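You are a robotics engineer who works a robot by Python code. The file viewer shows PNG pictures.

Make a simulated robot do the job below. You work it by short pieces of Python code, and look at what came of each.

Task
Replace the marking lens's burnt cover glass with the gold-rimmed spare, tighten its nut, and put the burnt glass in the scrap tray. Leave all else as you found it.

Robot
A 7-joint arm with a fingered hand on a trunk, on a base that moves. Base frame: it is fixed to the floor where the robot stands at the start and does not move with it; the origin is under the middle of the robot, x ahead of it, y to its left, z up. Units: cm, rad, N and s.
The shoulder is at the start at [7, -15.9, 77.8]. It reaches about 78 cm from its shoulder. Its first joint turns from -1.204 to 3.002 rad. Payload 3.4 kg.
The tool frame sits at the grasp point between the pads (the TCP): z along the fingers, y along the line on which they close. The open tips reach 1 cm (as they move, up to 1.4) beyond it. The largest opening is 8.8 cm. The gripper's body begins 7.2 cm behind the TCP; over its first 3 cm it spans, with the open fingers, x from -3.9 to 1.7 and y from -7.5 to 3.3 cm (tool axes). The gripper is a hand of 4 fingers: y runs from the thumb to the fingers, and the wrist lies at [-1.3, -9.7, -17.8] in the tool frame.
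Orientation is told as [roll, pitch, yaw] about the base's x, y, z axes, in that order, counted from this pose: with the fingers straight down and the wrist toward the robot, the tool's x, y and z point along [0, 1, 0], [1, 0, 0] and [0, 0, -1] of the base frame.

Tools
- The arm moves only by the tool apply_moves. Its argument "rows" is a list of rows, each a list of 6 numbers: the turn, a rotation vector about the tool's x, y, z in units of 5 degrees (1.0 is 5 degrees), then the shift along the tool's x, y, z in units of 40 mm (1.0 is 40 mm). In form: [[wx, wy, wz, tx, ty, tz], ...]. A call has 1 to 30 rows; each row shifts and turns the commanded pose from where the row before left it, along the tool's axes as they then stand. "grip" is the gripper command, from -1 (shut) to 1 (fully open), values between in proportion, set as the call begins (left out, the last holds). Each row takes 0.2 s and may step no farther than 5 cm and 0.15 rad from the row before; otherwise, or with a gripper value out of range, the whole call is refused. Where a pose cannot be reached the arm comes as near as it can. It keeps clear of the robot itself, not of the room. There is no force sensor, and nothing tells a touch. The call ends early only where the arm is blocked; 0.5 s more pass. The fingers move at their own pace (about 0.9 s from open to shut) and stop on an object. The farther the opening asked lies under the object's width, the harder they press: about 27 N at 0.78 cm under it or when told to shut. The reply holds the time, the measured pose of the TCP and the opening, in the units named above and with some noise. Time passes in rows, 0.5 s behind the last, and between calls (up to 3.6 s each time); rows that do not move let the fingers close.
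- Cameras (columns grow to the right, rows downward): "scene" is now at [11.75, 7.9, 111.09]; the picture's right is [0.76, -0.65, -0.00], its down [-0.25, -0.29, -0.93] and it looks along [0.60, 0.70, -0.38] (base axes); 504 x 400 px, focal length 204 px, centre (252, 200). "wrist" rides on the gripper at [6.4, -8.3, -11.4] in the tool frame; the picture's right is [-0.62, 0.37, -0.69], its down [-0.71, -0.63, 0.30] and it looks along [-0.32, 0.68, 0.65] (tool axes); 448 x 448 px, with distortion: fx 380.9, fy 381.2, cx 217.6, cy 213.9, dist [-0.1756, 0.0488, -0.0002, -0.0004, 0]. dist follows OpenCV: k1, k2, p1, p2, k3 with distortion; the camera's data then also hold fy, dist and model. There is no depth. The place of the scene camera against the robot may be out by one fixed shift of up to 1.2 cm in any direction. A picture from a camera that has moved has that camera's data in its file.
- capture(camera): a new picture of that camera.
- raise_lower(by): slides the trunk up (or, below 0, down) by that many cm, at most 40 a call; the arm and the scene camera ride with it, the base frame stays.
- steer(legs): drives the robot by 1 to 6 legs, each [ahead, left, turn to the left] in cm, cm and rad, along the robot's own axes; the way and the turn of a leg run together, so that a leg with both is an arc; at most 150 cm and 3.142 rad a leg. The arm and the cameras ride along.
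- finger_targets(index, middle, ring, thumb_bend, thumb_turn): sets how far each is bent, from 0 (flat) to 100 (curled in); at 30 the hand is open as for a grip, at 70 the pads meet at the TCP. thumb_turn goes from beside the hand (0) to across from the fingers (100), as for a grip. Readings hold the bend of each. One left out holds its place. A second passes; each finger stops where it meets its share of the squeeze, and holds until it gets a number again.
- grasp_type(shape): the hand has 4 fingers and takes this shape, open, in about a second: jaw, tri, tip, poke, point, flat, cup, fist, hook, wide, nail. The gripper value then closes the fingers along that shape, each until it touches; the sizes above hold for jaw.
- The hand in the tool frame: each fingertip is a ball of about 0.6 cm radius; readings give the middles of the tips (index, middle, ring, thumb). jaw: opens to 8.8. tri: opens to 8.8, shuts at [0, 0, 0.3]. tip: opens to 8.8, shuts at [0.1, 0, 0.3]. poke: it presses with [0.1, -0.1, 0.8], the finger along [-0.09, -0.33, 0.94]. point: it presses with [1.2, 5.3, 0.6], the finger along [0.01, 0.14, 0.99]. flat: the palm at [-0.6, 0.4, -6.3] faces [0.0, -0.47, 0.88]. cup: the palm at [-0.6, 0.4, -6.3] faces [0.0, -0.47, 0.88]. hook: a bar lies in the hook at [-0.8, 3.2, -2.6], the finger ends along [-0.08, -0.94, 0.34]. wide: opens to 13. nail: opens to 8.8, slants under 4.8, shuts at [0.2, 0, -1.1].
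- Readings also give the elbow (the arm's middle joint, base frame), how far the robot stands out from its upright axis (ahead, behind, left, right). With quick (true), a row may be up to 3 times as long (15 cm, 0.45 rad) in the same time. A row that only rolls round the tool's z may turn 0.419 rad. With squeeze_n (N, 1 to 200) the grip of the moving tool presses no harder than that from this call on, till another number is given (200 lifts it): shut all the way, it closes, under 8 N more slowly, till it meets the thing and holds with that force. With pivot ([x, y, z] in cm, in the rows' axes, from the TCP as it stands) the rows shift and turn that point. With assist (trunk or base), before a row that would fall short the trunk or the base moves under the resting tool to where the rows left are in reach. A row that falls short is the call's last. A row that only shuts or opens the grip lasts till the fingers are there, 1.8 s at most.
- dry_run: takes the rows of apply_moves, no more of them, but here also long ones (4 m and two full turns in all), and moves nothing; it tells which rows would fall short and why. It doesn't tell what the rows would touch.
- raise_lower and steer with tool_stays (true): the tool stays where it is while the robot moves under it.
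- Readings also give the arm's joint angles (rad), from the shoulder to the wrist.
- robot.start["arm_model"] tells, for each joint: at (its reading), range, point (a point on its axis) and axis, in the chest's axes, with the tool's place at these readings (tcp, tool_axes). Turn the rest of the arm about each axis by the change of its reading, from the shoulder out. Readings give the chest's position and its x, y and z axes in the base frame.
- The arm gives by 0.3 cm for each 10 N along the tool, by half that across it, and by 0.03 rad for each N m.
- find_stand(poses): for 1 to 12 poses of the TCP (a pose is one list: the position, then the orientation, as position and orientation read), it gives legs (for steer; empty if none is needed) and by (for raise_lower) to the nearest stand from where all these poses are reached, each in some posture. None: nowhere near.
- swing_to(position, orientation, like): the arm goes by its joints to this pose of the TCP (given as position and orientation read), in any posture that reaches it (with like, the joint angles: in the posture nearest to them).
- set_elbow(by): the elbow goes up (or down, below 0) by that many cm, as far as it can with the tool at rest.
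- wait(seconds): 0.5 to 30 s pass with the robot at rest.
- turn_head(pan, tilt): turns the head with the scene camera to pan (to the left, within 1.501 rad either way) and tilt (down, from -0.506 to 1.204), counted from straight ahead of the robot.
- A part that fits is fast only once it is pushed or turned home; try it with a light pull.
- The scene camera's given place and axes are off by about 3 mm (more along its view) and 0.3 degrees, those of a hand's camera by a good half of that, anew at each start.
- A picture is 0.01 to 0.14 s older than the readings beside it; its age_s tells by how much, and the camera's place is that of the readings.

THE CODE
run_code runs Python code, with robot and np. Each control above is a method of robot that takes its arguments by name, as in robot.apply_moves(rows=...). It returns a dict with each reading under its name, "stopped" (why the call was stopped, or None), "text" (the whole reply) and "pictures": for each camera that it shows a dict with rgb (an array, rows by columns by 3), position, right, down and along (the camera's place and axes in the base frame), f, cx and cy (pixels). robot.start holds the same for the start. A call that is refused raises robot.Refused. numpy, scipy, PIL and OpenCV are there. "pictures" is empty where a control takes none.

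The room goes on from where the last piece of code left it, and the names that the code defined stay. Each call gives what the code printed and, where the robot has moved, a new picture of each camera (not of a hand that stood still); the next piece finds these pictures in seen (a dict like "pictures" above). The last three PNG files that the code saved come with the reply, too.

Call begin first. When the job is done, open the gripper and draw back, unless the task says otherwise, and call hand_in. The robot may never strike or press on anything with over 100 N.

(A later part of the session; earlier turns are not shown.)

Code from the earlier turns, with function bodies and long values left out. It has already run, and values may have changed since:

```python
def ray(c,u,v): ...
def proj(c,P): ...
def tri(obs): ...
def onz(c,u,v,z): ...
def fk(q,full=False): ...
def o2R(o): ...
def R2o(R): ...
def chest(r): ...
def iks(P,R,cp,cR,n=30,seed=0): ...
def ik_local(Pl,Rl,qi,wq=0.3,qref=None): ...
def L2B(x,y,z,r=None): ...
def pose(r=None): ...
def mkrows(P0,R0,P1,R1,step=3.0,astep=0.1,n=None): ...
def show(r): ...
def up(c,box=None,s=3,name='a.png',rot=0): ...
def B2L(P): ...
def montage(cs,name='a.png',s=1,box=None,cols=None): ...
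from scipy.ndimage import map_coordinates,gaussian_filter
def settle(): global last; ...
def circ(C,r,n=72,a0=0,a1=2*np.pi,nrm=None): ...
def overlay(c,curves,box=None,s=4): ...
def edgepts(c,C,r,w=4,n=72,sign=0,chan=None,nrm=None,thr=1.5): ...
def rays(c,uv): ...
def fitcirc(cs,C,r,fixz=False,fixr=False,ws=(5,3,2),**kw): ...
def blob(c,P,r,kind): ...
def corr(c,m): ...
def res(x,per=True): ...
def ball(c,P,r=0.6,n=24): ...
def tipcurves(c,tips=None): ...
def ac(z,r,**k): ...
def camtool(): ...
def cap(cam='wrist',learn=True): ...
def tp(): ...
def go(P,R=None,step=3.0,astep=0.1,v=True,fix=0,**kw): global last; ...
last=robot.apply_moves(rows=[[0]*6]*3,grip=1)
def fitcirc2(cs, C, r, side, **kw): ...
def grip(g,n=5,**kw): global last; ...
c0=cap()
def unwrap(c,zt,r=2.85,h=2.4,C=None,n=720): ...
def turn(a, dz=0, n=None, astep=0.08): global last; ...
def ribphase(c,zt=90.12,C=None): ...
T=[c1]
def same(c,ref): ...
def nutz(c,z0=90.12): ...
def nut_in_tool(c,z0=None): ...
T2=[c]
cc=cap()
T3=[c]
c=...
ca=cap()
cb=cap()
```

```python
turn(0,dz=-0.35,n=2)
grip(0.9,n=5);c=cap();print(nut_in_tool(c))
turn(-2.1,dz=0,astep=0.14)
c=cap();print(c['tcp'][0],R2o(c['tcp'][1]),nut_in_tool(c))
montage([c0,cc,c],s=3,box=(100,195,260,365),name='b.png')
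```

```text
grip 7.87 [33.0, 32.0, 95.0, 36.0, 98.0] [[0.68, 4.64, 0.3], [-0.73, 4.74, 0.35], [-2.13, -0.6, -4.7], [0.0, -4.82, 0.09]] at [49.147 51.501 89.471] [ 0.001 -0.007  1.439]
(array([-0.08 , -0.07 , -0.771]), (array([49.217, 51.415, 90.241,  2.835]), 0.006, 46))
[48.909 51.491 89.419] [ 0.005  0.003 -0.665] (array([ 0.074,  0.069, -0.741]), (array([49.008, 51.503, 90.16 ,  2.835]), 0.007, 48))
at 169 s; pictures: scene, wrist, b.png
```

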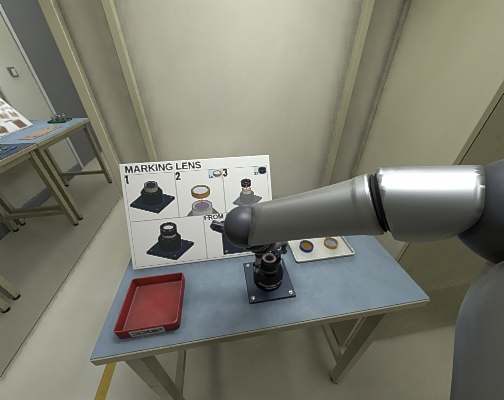

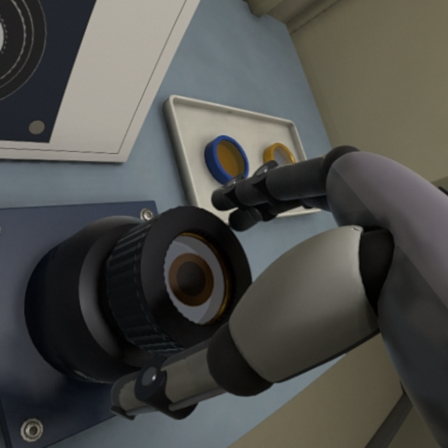

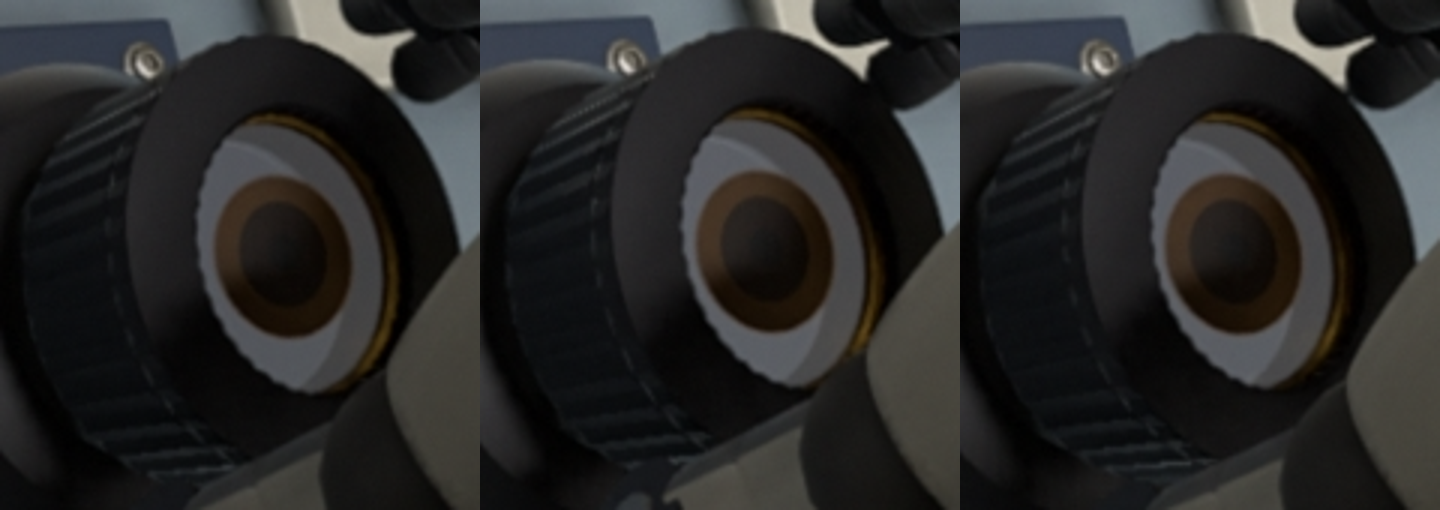

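```python
def burn_in_tool(c):
    from scipy import ndimage as ni
    pa=c['rgb'].astype(float)
    g=gaussian_filter((pa[...,0]-pa[...,2])/(pa.sum(2)+10),0.8)
    return g
def stroke(a,pull=0.2,parts=3,store=None):
    grip(-1,n=8)
    c=cap();Ts=[c];print(nut_in_tool(c)[0])
    for i in range(parts):
        turn(a/parts,dz=pull if i==0 else 0,astep=0.07);c=cap();Ts.append(c);P,R=c['tcp'];n_=nut_in_tool(c);print(P,R2o(R),last['opening'],n_[0],n_[1][0])
    montage(Ts,s=3,box=(100,195,260,365))
    return Ts
turn(0,dz=-0.2,n=2)
T4=stroke(2.1,pull=0.25)
```

```text
grip 4.31 [47.0, 47.0, 100.0, 55.0, 100.0] [[0.66, 3.23, 0.34], [-0.71, 3.19, 0.34], [-2.07, -0.4, -5.49], [-0.01, -3.03, 0.32]] at [49.082 51.435 89.202] [ 0.005  0.005 -0.666]
[ 0.023  0.066 -0.886]
[49.157 51.305 89.258] [0.006 0.001 0.035] 4.24 [ 0.054 -0.003 -0.87 ] [49.153 51.354 90.129  2.835]
[49.23  51.483 89.304] [-0.002 -0.004  0.739] 4.25 [ 0.026  0.028 -0.852] [49.23  51.519 90.156  2.835]
[49.211 51.453 89.251] [-0.001 -0.002  1.433] 4.24 [ 0.042 -0.    -0.874] [49.168 51.457 90.124  2.835]
at 183 s; pictures: scene, wrist, a.png
```

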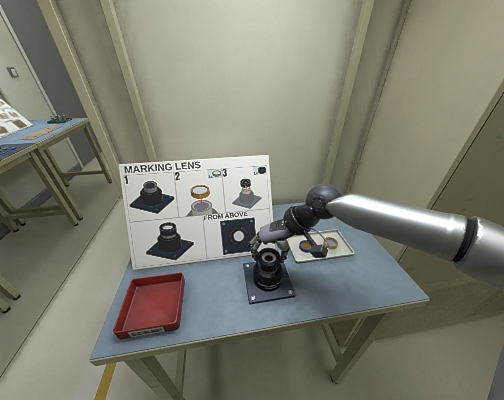

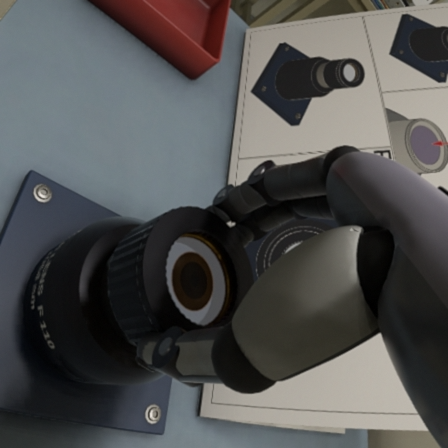

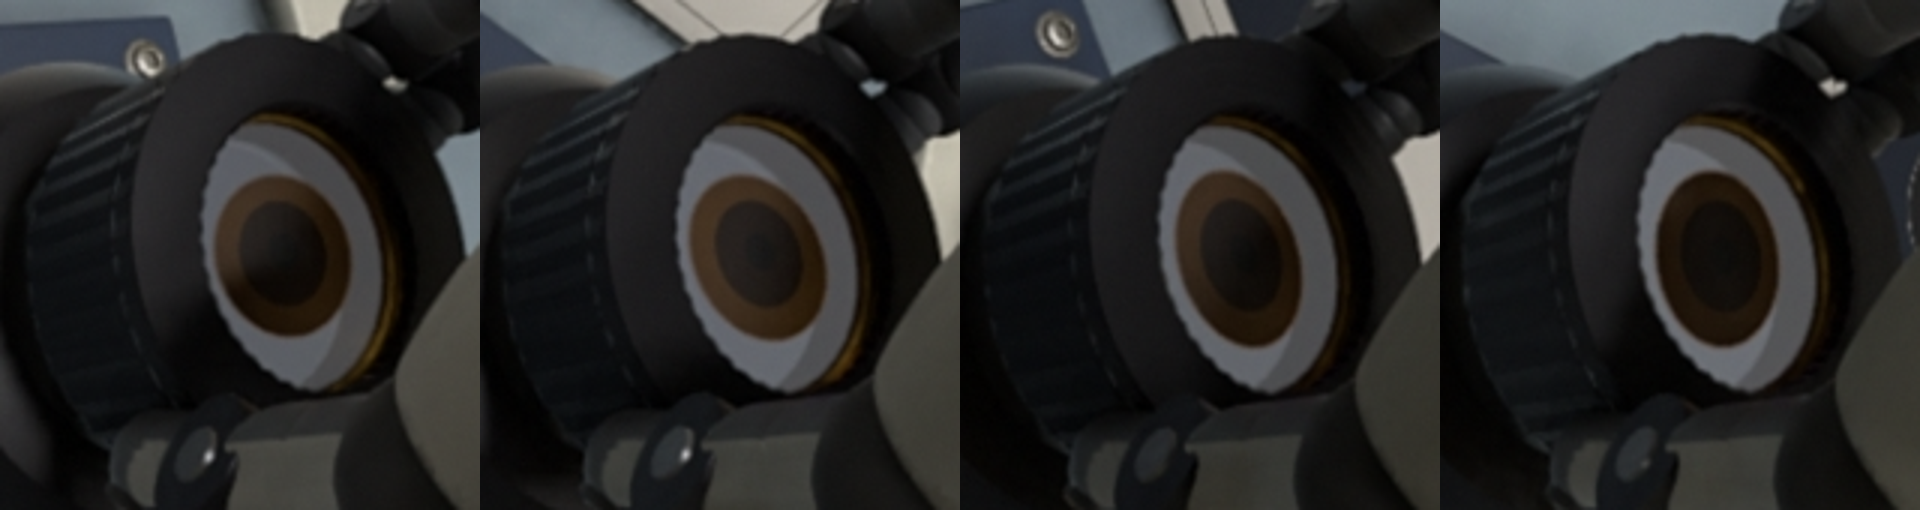

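```python
def gap(c):
    # pixel gap between the nut's near inner edge and the burn's near edge, and burn-to-far-edge
    pa=c['rgb'].astype(float)
    P,R=c['tcp'];n_,x=nut_in_tool(c);u0,v0=proj(c,x[0][:3])[0]
    v=int(round(v0-1));g=pa[v-2:v+3,:,2].mean(0);us=np.arange(int(u0-50),int(u0-5))
    d=np.gradient(g)
    def pk(d,us):
        k=us[np.argmax(d[us])];return k+0.5*(d[k-1]-d[k+1])/(d[k-1]-2*d[k]+d[k+1])
    a=pk(d,us);b=pk(-d,us[us>a]);return round(a,2),round(b-a,2)
def back(a=-2.1,dz=-0.25):
    turn(0,dz=dz,n=2)
    grip(0.9,n=5)
    turn(a,dz=0,astep=0.14)
    c=cap();print('open',nut_in_tool(c)[0],gap(c));return c
print(gap(c0),gap(cc),gap(T4[0]))
B=[back(dz=-0.23)]
T5=stroke(2.1,pull=0.25)
```

```text
(np.float64(165.36), np.float64(5.61)) (np.float64(167.25), np.float64(4.35)) (np.float64(166.96), np.float64(4.04))
grip 7.92 [33.0, 32.0, 95.0, 34.0, 97.0] [[0.74, 4.76, 0.26], [-0.81, 4.72, 0.28], [-2.05, -0.56, -4.64], [-0.02, -4.97, 0.28]] at [49.231 51.436 89.177] [-0.001 -0.005  1.434]
open [ 0.025 -0.025 -0.979] (np.float64(167.72), np.float64(3.33))
grip 4.29 [47.0, 48.0, 100.0, 53.0, 100.0] [[0.79, 3.05, 0.32], [-0.67, 3.07, 0.31], [-2.09, -0.36, -5.58], [-0.02, -3.08, 0.35]] at [49.104 51.379 89.192] [ 0.003  0.005 -0.662]
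[ 0.082 -0.021 -0.969]
[49.232 51.418 89.324] [ 0.001 -0.005  0.041] 4.25 [ 0.091 -0.068 -0.965] [49.155 51.505 90.288  2.835]
[49.319 51.309 89.152] [ 0.003 -0.007  0.737] 4.18 [ 0.132 -0.064 -0.96 ] [49.18  51.356 90.112  2.835]
[49.285 51.449 89.337] [-0.001 -0.005  1.441] 4.14 [ 0.074 -0.086 -0.983] [49.199 51.368 90.32   2.835]
at 208 s; pictures: scene, wrist, a.png
```

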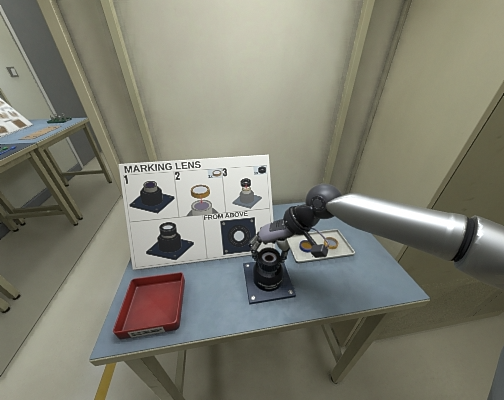

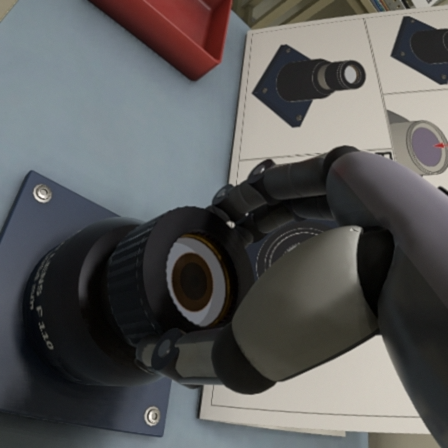

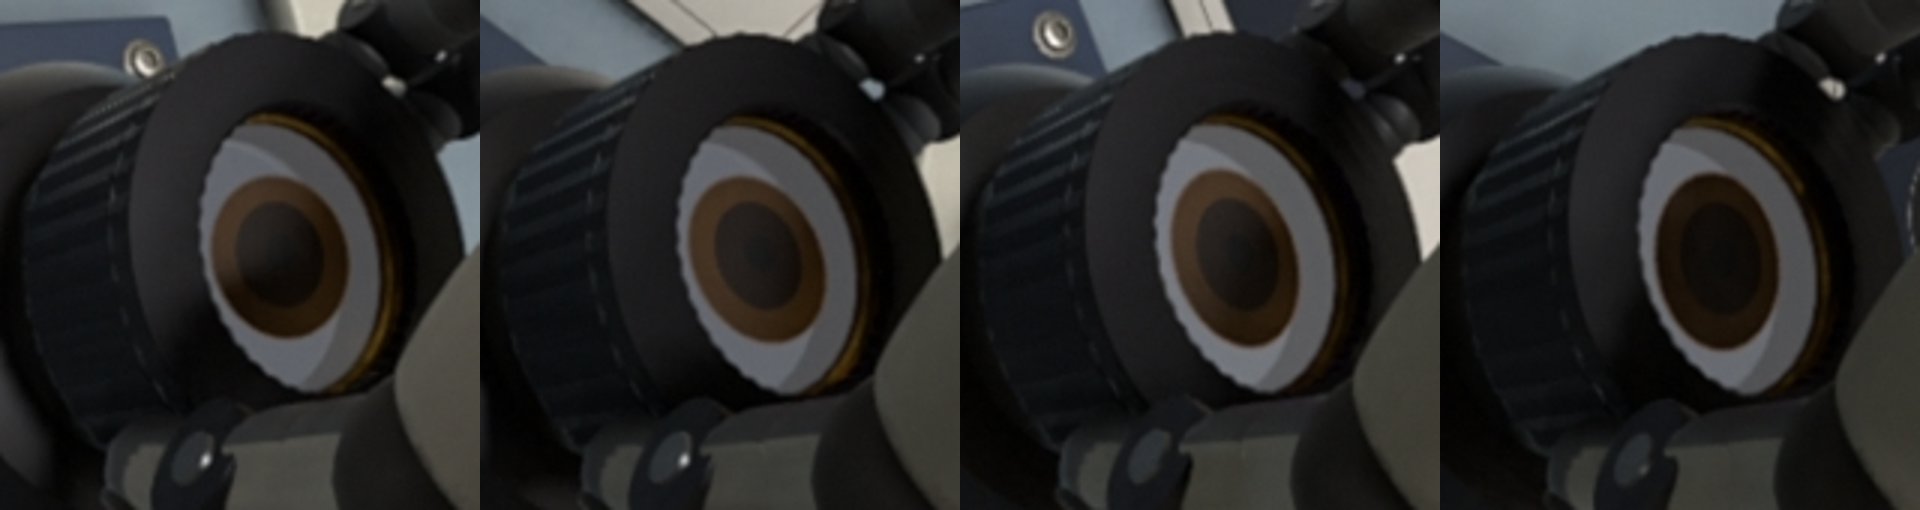

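```python
print([gap(c) for c in T4],[gap(c) for c in T5])
B.append(back(dz=-0.2))
T6=stroke(2.1,pull=0.25);print([gap(c) for c in T6])
```

```text
[(np.float64(166.96), np.float64(4.04)), (np.float64(165.1), np.float64(4.16)), (np.float64(165.97), np.float64(5.36)), (np.float64(165.84), np.float64(5.76))] [(np.float64(166.3), np.float64(3.66)), (np.float64(165.54), np.float64(3.5)), (np.float64(164.96), np.float64(4.92)), (np.float64(166.14), np.float64(5.15))]
grip 8.22 [32.0, 31.0, 95.0, 34.0, 98.0] [[0.69, 4.72, 0.35], [-0.71, 4.72, 0.4], [-2.16, -0.56, -4.78], [0.02, -4.89, 0.2]] at [49.181 51.427 89.387] [ 0.    -0.003  1.44 ]
open [-0.004  0.013 -1.024] (np.float64(169.16), np.float64(3.12))
grip 4.87 [43.0, 46.0, 100.0, 57.0, 100.0] [[0.68, 3.35, 0.6], [-0.79, 3.26, 0.24], [-2.25, -0.42, -5.5], [0.08, -2.91, 0.27]] at [49.02  51.487 89.082] [ 0.004  0.007 -0.66 ]
[ 0.298 -0.32  -1.493]
[49.025 51.33  89.134] [0.004 0.001 0.036] 4.82 [ 0.308 -0.344 -1.468] [48.672 51.62  90.604  2.835]
[49.088 51.277 89.276] [ 0.001 -0.002  0.732] 4.82 [ 0.078  0.142 -1.009] [49.141 51.428 90.285  2.835]
[49.277 51.36  89.248] [ 0.001 -0.006  1.438] 4.81 [ 0.085  0.101 -1.085] [49.207 51.465 90.334  2.835]
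[(np.float64(171.14), np.float64(2.92)), (np.float64(170.38), np.float64(2.95)), (np.float64(169.38), np.float64(3.87)), (np.float64(169.98), np.float64(4.19))]
at 228 s; pictures: scene, wrist, a.png
```

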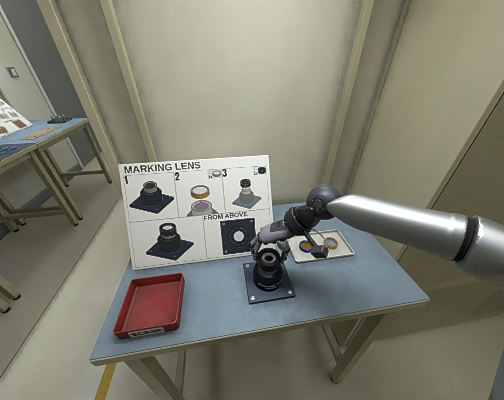

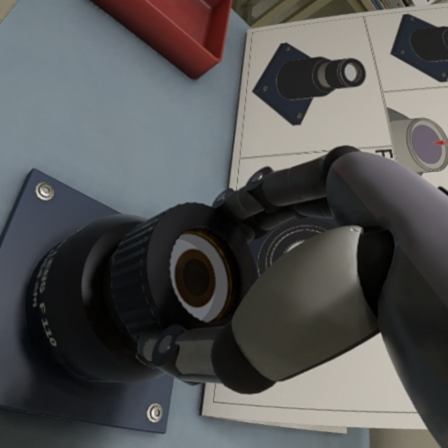

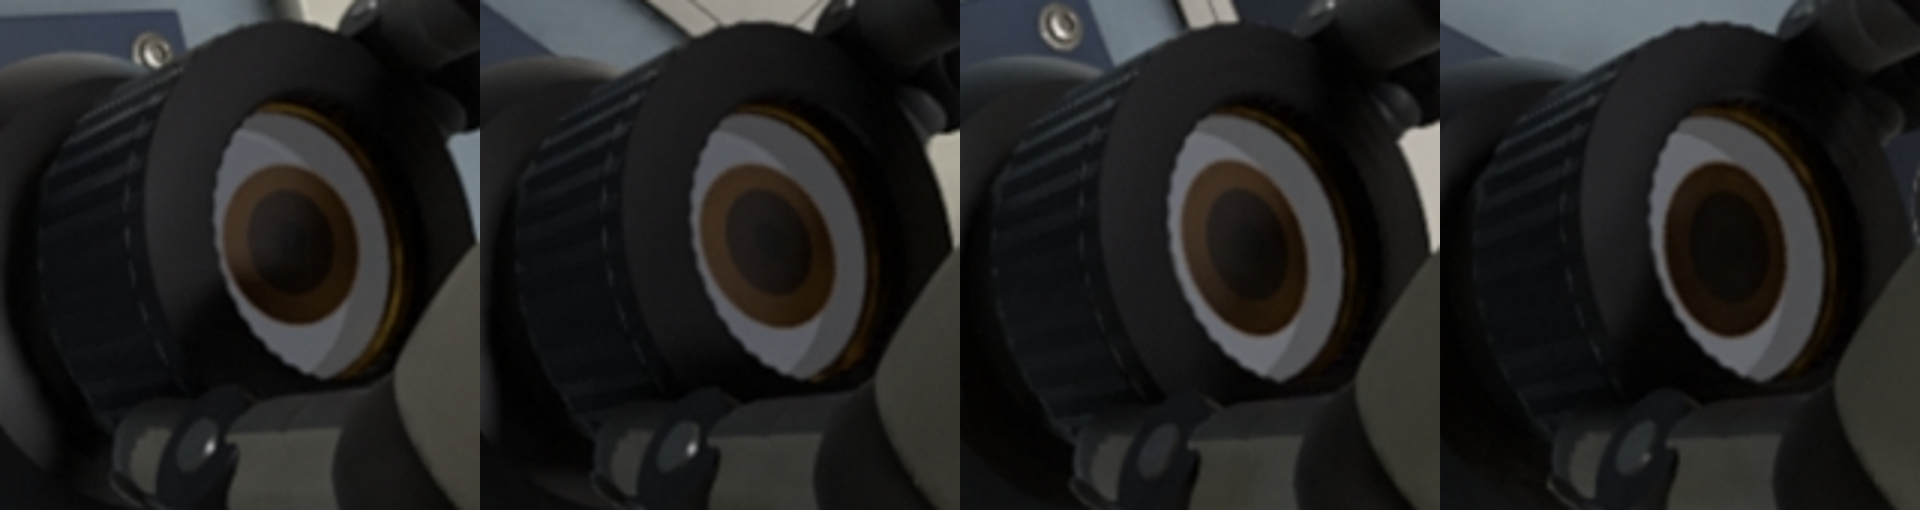

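```python
ca=cap()
turn(0,dz=0.3,n=3);cb=cap();print(cb['tcp'][0],nut_in_tool(cb),last['opening'],last['position'],gap(ca),gap(cb))
montage([ca,cb],s=3,box=(0,160,280,440))
```

```text
[49.394 51.32  89.119] (array([ 0.084,  0.117, -1.026]), (array([49.325, 51.446, 90.145,  2.835]), 0.008, 35)) 4.81 [49.34, 51.25, 89.22] (np.float64(170.07), np.float64(4.04)) (np.float64(169.14), np.float64(4.39))
at 230 s; pictures: scene, wrist, a.png
```

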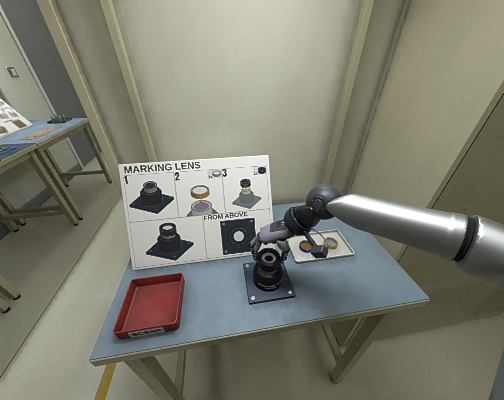

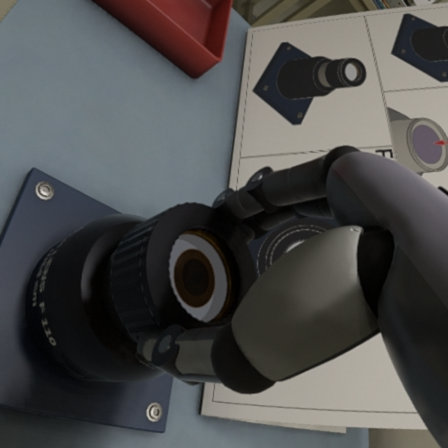

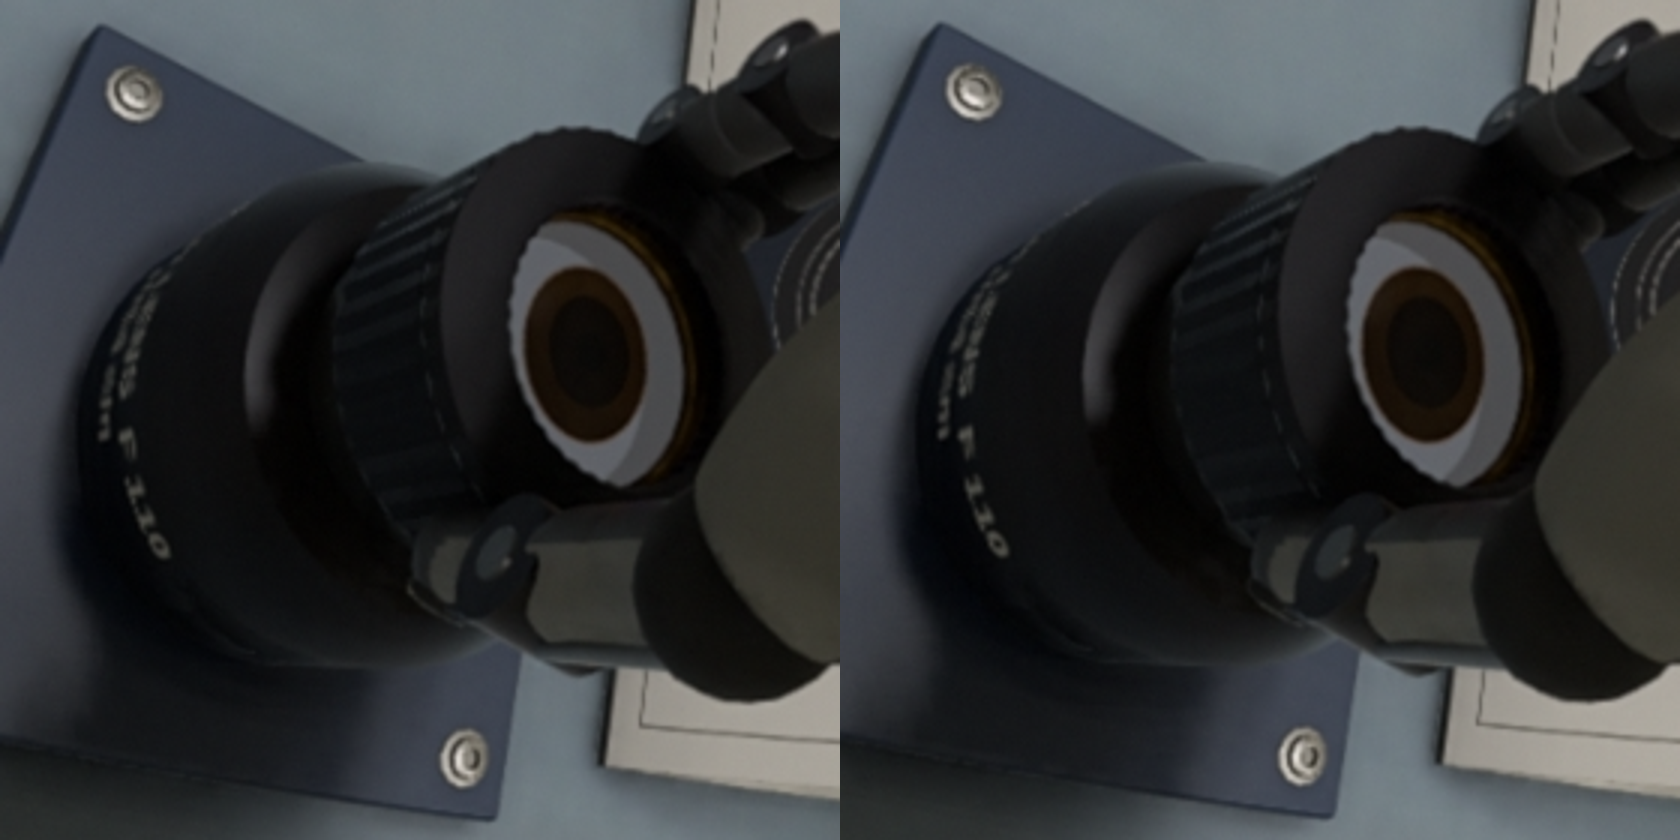

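```python
B.append(back(dz=-0.35))
T7=stroke(2.1,pull=0.25);print([gap(c) for c in T7])
```

```text
grip 7.84 [33.0, 32.0, 95.0, 35.0, 97.0] [[0.7, 4.63, 0.28], [-0.69, 4.76, 0.28], [-2.09, -0.61, -4.73], [0.06, -4.77, 0.17]] at [49.275 51.478 89.394] [-0.004 -0.005  1.437]
open [-0.031 -0.069 -0.933] (np.float64(167.08), np.float64(2.9))
grip 4.25 [47.0, 48.0, 100.0, 55.0, 100.0] [[0.7, 3.03, 0.36], [-0.83, 3.07, 0.31], [-2.17, -0.38, -5.59], [0.02, -3.13, 0.32]] at [49.133 51.584 89.418] [ 0.003  0.002 -0.661]
[-0.002 -0.026 -0.934]
[49.173 51.43  89.444] [ 0.007 -0.004  0.036] 4.22 [ 0.028  0.008 -0.882] [49.177 51.452 90.326  2.835]
[49.227 51.306 89.428] [-0.001 -0.003  0.74 ] 4.2 [ 0.057 -0.024 -0.888] [49.168 51.331 90.316  2.835]
[49.378 51.57  89.457] [-0.002 -0.005  1.437] 4.19 [ 0.006 -0.027 -0.9  ] [49.367 51.54  90.357  2.835]
[(np.float64(167.0), np.float64(2.9)), (np.float64(165.95), np.float64(2.9)), (np.float64(165.3), np.float64(3.83)), (np.float64(166.27), np.float64(4.31))]
at 251 s; pictures: scene, wrist, a.png
```

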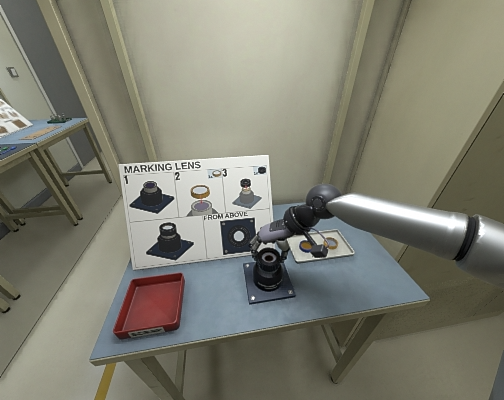

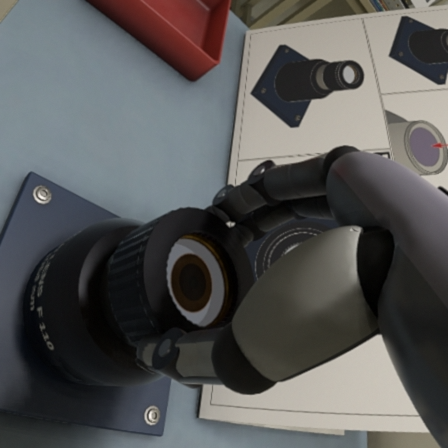

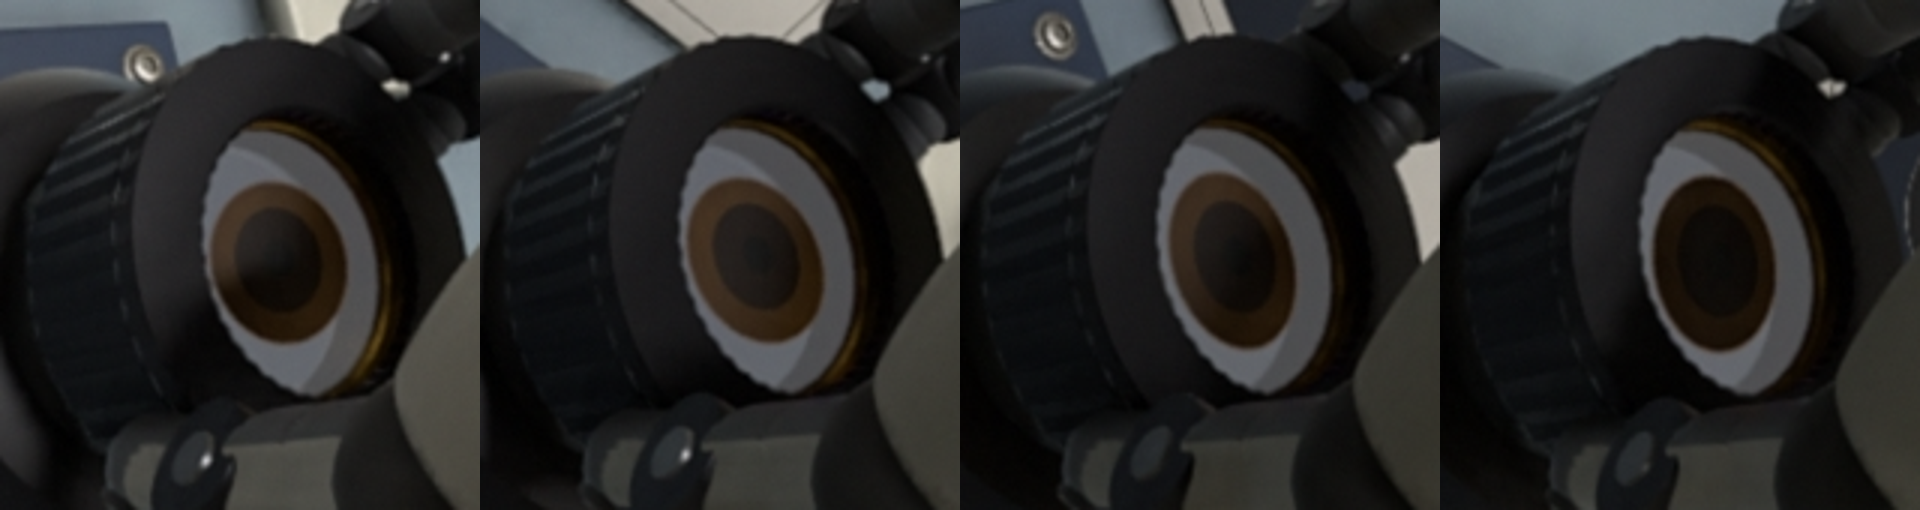

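```python
def rise(c):
    # distance from nut's near inner edge to the glass's far edge, along rows
    g=gaussian_filter(c['rgb'].astype(float)[...,2],0.6)
    m=g>np.percentile(g[235:320,165:230],80)*0.62
    L=[];Rr=[]
    for v in range(262,292):
        row=g[v];us=np.arange(155,185);d=np.gradient(row)
        k=us[np.argmax(d[us])];a=k+0.5*(d[k-1]-d[k+1])/(d[k-1]-2*d[k]+d[k+1])
        us=np.arange(218,238);k=us[np.argmin(d[us])];b=k+0.5*(d[k-1]-d[k+1])/(d[k-1]-2*d[k]+d[k+1])
        L.append(a);Rr.append(b)
    v=np.arange(262,292)
    pl=np.polyfit(v,L,2);pr=np.polyfit(v,Rr,2);vv=np.arange(255,300,.1)
    return round(np.polyval(pr,vv).max()-np.polyval(pl,vv).min(),2)
for n,Ts in dict(T=[T[0],T[-3],T[-2],T[-1]],T2=T2,T3=T3,T4=T4,T5=T5,T6=T6,T7=T7).items():
    print(n,[float(rise(c)) for c in Ts])
```

```text
T [61.82, 61.25, 60.84, 60.11]
T2 [60.99, 60.41, 60.46, 59.84]
T3 [61.03, 60.68, 60.5, 60.09]
T4 [59.91, 60.09, 59.22, 59.2]
T5 [59.89, 59.62, 59.61, 59.0]
T6 [58.4, 58.29, 58.11, 57.64]
T7 [58.47, 58.38, 57.95, 57.53]
at 251 s; pictures: none, as the robot has not moved
```

```python
B.append(back(dz=-0.2))
T8=stroke(2.1,pull=0.25);print([float(rise(c)) for c in T8])
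```

```text
grip 8.39 [32.0, 31.0, 95.0, 32.0, 98.0] [[0.82, 4.79, 0.31], [-0.84, 4.77, 0.37], [-2.08, -0.57, -4.71], [0.0, -4.85, 0.17]] at [49.153 51.551 89.316] [-0.001 -0.005  1.436]
open [ 0.039 -0.024 -0.957] (np.float64(166.78), np.float64(2.46))
grip 4.2 [47.0, 48.0, 100.0, 55.0, 100.0] [[0.82, 3.08, 0.26], [-0.85, 3.07, 0.28], [-2.13, -0.46, -5.48], [-0.02, -3.13, 0.26]] at [49.178 51.301 89.259] [ 0.005  0.    -0.66 ]
[ 0.073 -0.014 -0.991]
[49.17  51.35  89.442] [0.007 0.    0.038] 4.2 [ 0.124 -0.014 -0.936] [49.152 51.467 90.379  2.835]
[49.353 51.386 89.357] [-0.002 -0.003  0.738] 4.16 [ 0.088 -0.024 -0.946] [49.272 51.433 90.303  2.835]
[49.342 51.5   89.361] [ 0.002 -0.004  1.44 ] 4.15 [ 0.066 -0.054 -0.976] [49.271 51.45  90.337  2.835]
[58.2, 58.63, 57.6, 57.35]
at 271 s; pictures: scene, wrist, a.png
```

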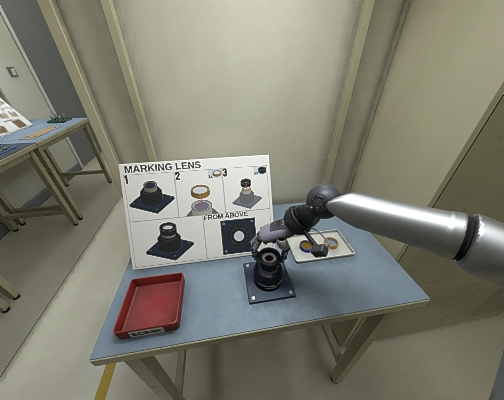

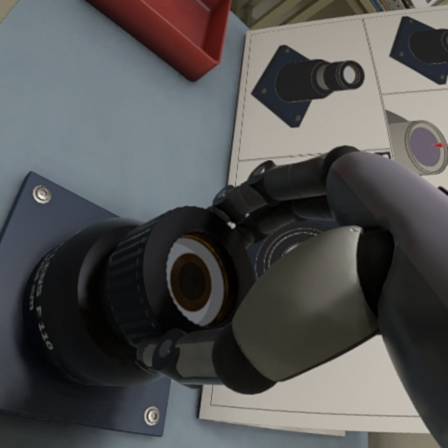

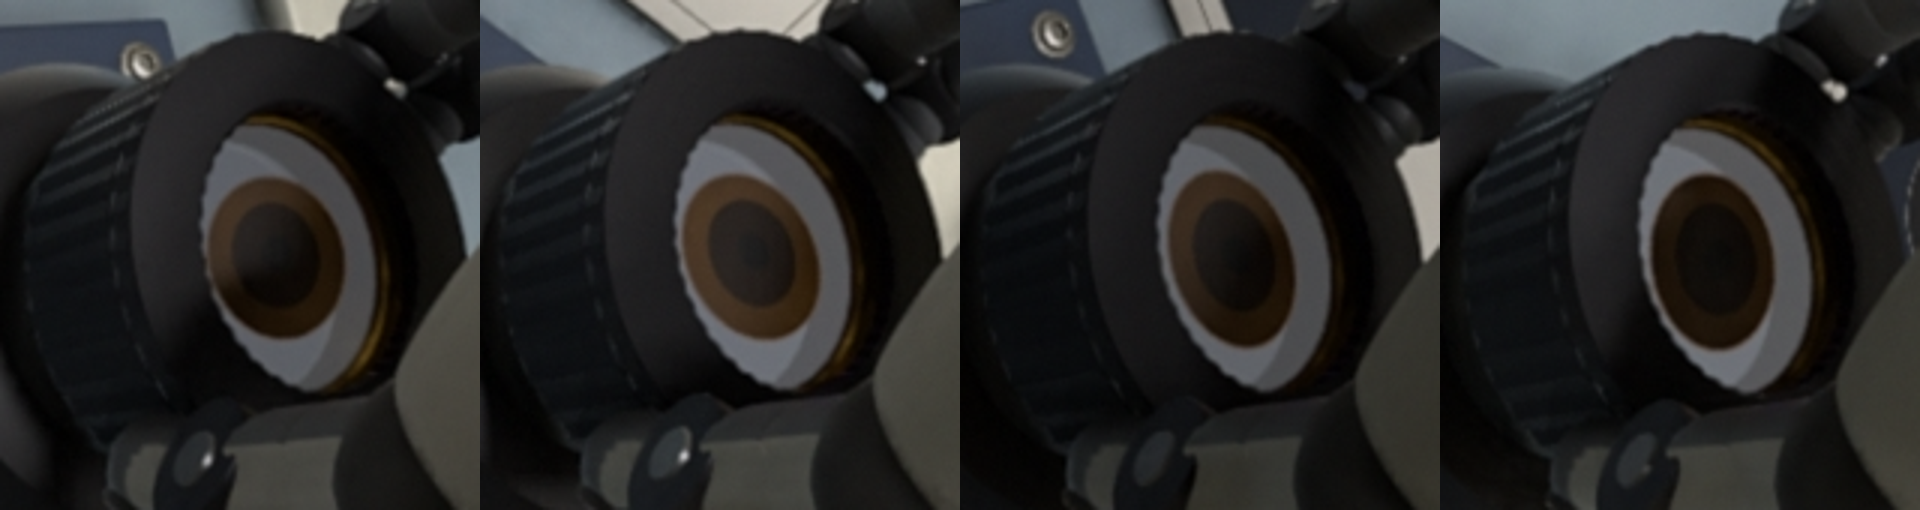

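```python
B.append(back(dz=-0.15))
T9=stroke(2.1,pull=0.25);print([float(rise(c)) for c in T9],[float(rise(c)) for c in B])
```

```text
grip 8.51 [32.0, 32.0, 95.0, 31.0, 98.0] [[0.7, 4.66, 0.36], [-0.79, 4.82, 0.36], [-2.02, -0.58, -4.61], [0.05, -4.73, 0.22]] at [49.144 51.535 89.407] [ 0.001 -0.006  1.44 ]
open [ 0.073 -0.013 -0.887] (np.float64(164.91), np.float64(2.37))
grip 4.21 [47.0, 48.0, 100.0, 55.0, 100.0] [[0.68, 3.15, 0.42], [-0.74, 2.96, 0.35], [-2.14, -0.39, -5.44], [-0.12, -3.11, 0.29]] at [49.226 51.367 89.453] [ 0.002 -0.001 -0.663]
[ 0.097 -0.039 -0.906]
[49.159 51.381 89.546] [ 0.004 -0.003  0.037] 4.19 [ 0.032 -0.059 -0.875] [49.096 51.407 90.421  2.835]
[49.286 51.502 89.469] [ 0.004 -0.005  0.734] 4.16 [ 0.121 -0.062 -0.875] [49.157 51.545 90.344  2.835]
[49.448 51.559 89.41 ] [-0.    -0.007  1.442] 4.21 [ 0.19  -0.128 -0.95 ] [49.243 51.451 90.36   2.835]
[57.81, 60.92, 60.95, 61.1] [59.42, 58.91, 58.37, 58.12, 57.71]
at 292 s; pictures: scene, wrist, a.png
```

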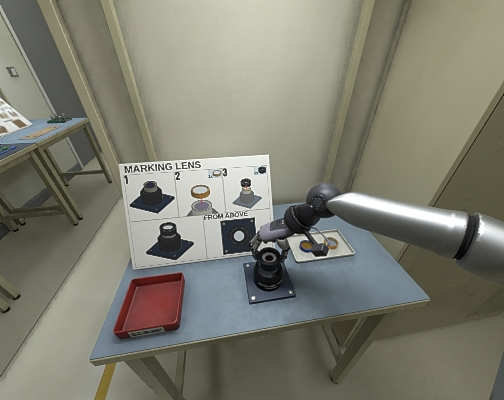

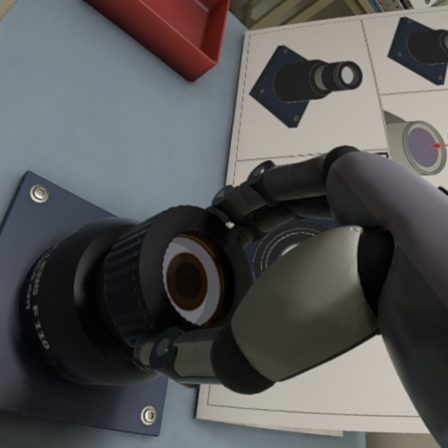

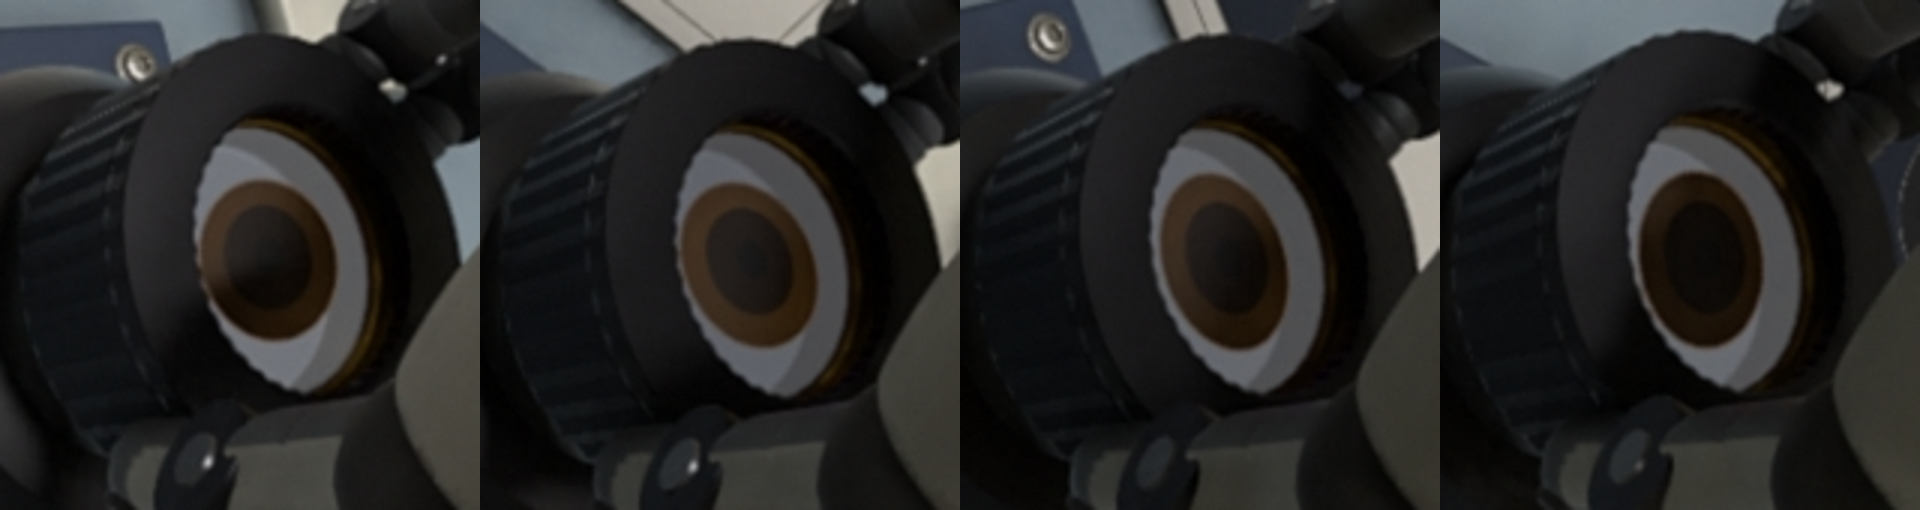

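```python
ca=cap()
turn(0,dz=0.3,n=3);cb=cap();print(cb['tcp'][0],nut_in_tool(cb),last['opening'],last['position'],gap(ca),gap(cb))
montage([ca,cb],s=3,box=(0,160,280,440))
```

```text
[49.35  51.545 89.469] (array([ 0.175, -0.096, -0.883]), (array([49.164, 51.468, 90.352,  2.835]), 0.007, 41)) 4.21 [49.44, 51.38, 89.67] (np.float64(162.64), np.float64(3.29)) (np.float64(162.15), np.float64(3.44))
at 293 s; pictures: scene, wrist, a.png
```

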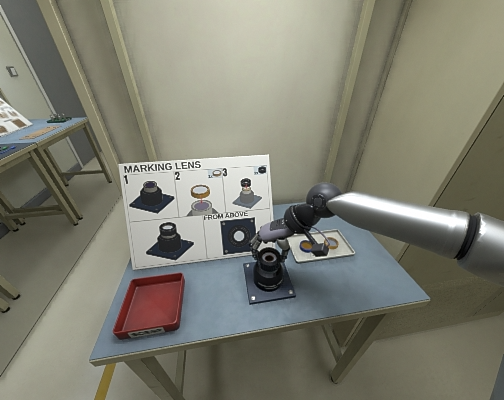

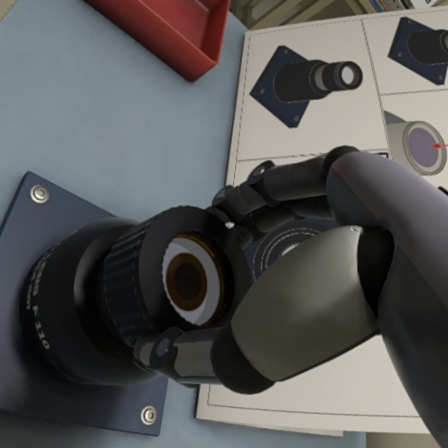

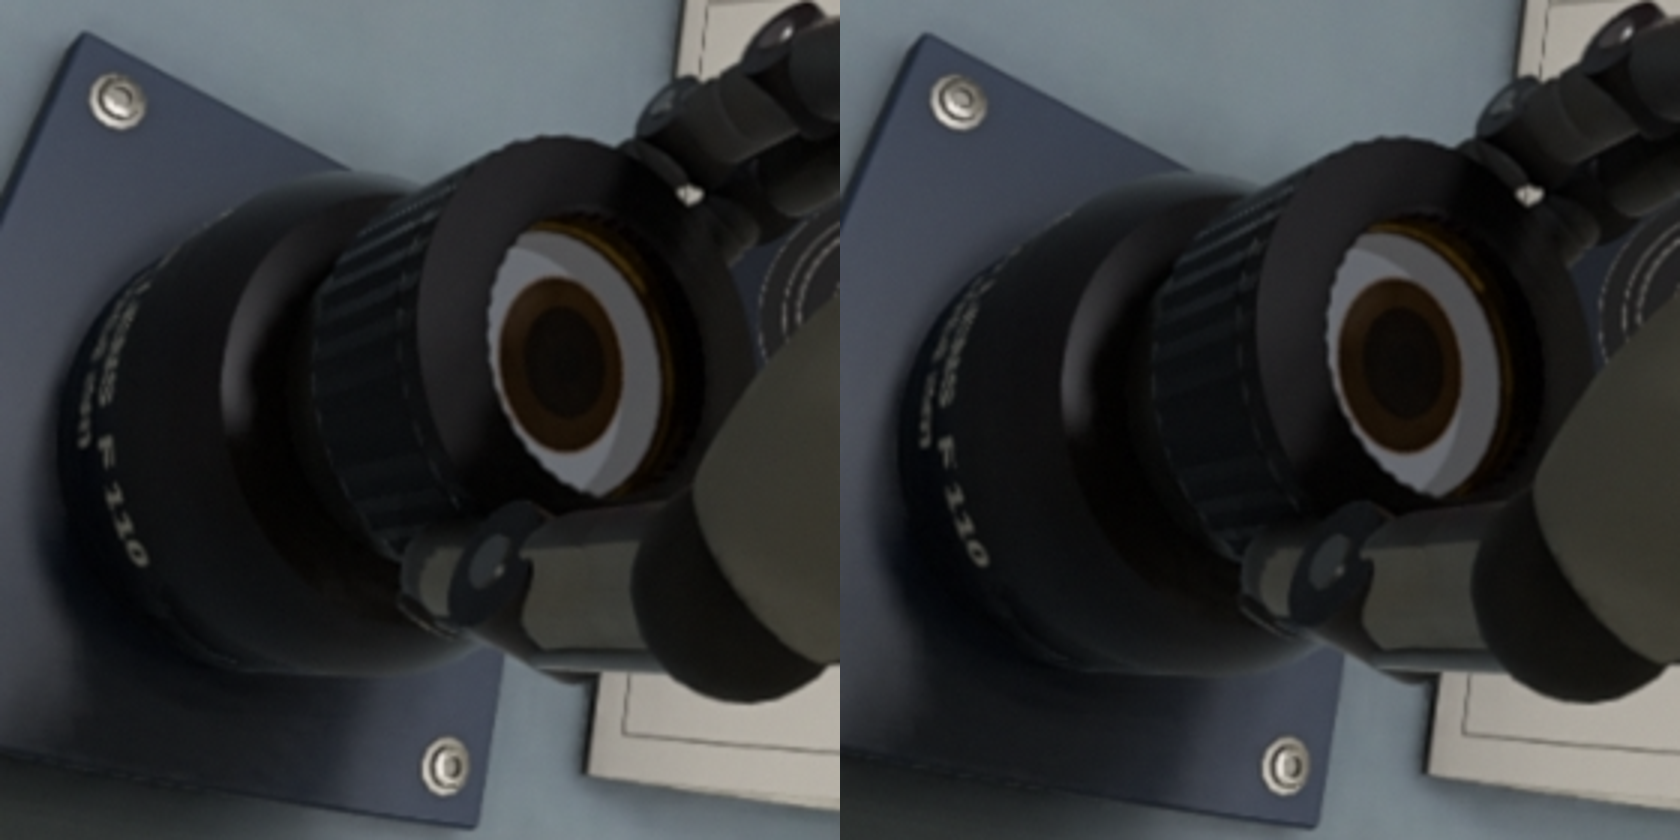

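```python
def rise(c):
    g=gaussian_filter(c['rgb'].astype(float)[...,2],0.6)
    L=[];Rr=[]
    for v in range(262,292):
        row=g[v];us=np.arange(152,180);d=np.gradient(row)
        k=us[np.argmax(d[us])];a=k+0.5*(d[k-1]-d[k+1])/(d[k-1]-2*d[k]+d[k+1])
        us=np.arange(210,238);k=us[np.argmin(d[us])];b=k+0.5*(d[k-1]-d[k+1])/(d[k-1]-2*d[k]+d[k+1])
        L.append(a);Rr.append(b)
    v=np.arange(262,292)
    pl=np.polyfit(v,L,2);pr=np.polyfit(v,Rr,2);vv=np.arange(255,300,.1)
    return float(round(np.polyval(pr,vv).max()-np.polyval(pl,vv).min(),2))
print([rise(c) for c in T9])
B.append(back(dz=-0.52))
T10=stroke(2.1,pull=0.25);print([rise(c) for c in T10],[rise(c) for c in B])
```

```text
[57.76, 57.64, 57.85, 57.43]
grip 8.01 [32.0, 32.0, 95.0, 36.0, 97.0] [[0.87, 4.74, 0.35], [-0.79, 4.77, 0.42], [-2.1, -0.59, -4.73], [-0.06, -4.9, 0.13]] at [48.994 51.435 89.511] [ 0.001 -0.007  1.443]
open [ 0.059 -0.039 -1.003] (np.float64(166.8), np.float64(2.27))
grip 4.24 [47.0, 48.0, 100.0, 55.0, 100.0] [[0.77, 3.09, 0.25], [-0.81, 3.01, 0.37], [-2.14, -0.45, -5.5], [0.05, -3.18, 0.38]] at [49.149 51.364 89.357] [ 0.007  0.003 -0.664]
[ 0.102 -0.008 -1.006]
[49.213 51.341 89.335] [0.002 0.001 0.035] 4.18 [ 0.085 -0.028 -0.963] [49.183 51.423 90.298  2.835]
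[49.316 51.353 89.466] [ 0.006 -0.006  0.736] 4.15 [ 0.131 -0.035 -0.961] [49.201 51.419 90.428  2.835]
[49.237 51.435 89.449] [-0.003 -0.005  1.434] 4.14 [ 0.044 -0.041 -0.989] [49.184 51.396 90.438  2.835]
[57.46, 57.4, 57.26, 56.02] [59.42, 58.91, 58.37, 58.12, 57.7, 57.8]
at 313 s; pictures: scene, wrist, a.png
```

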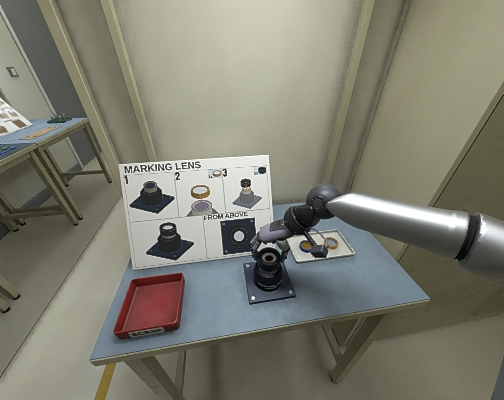

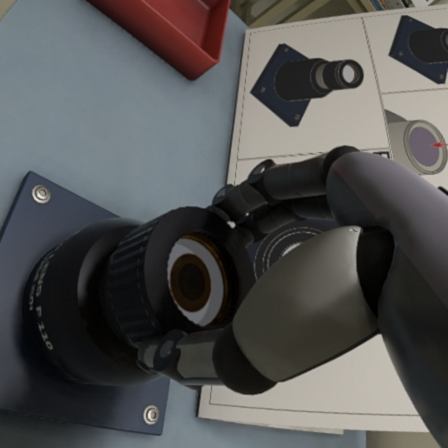

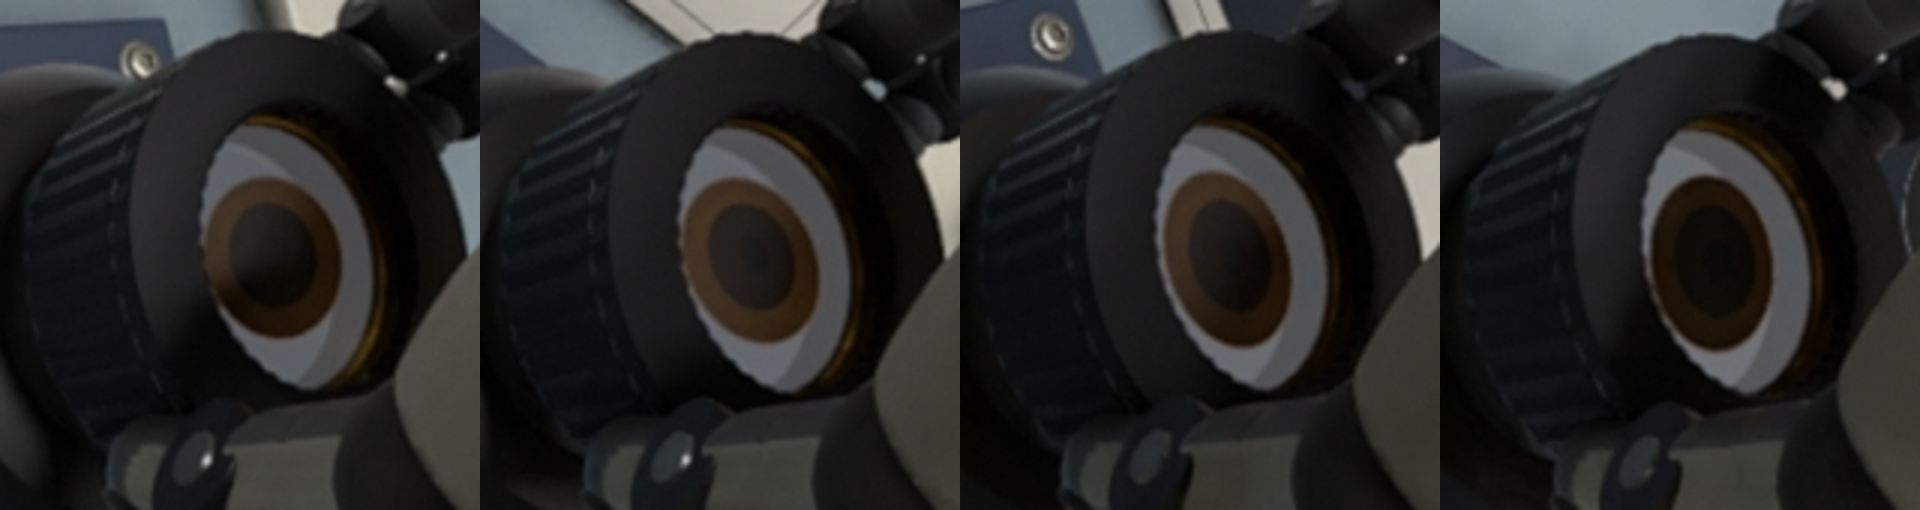

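```python
B.append(back(dz=-0.18))
T11=stroke(2.1,pull=0.3);print([rise(c) for c in T11],[rise(c) for c in B])
montage([c0]+B,s=3,box=(100,195,260,365),cols=4,name='b.png')
```

```text
grip 8.2 [32.0, 31.0, 96.0, 34.0, 97.0] [[0.82, 4.66, 0.27], [-0.8, 4.81, 0.41], [-2.15, -0.57, -4.74], [-0.02, -4.91, 0.19]] at [49.17  51.548 89.478] [-0.004 -0.004  1.435]
open [ 0.002 -0.032 -0.987] (np.float64(168.69), np.float64(8.11))
grip 4.33 [47.0, 48.0, 100.0, 52.0, 100.0] [[0.74, 3.04, 0.42], [-0.73, 3.05, 0.33], [-2.07, -0.43, -5.5], [-0.04, -3.12, 0.32]] at [49.159 51.427 89.442] [ 0.004 -0.002 -0.665]
[ 0.039  0.017 -0.989]
[49.214 51.375 89.427] [ 0.006 -0.002  0.033] 4.19 [ 0.074 -0.05  -0.936] [49.161 51.442 90.364  2.835]
[49.39  51.475 89.528] [ 0.003 -0.006  0.734] 4.14 [ 0.057 -0.039 -0.945] [49.321 51.486 90.472  2.835]
[49.195 51.427 89.393] [ 0.001 -0.009  1.437] 4.16 [ 0.032 -0.063 -0.964] [49.154 51.359 90.356  2.835]
[63.23, 56.81, 56.44, 55.68] [59.42, 58.91, 58.37, 58.12, 57.7, 57.8, 56.13]
at 334 s; pictures: scene, wrist, a.png, b.png
```

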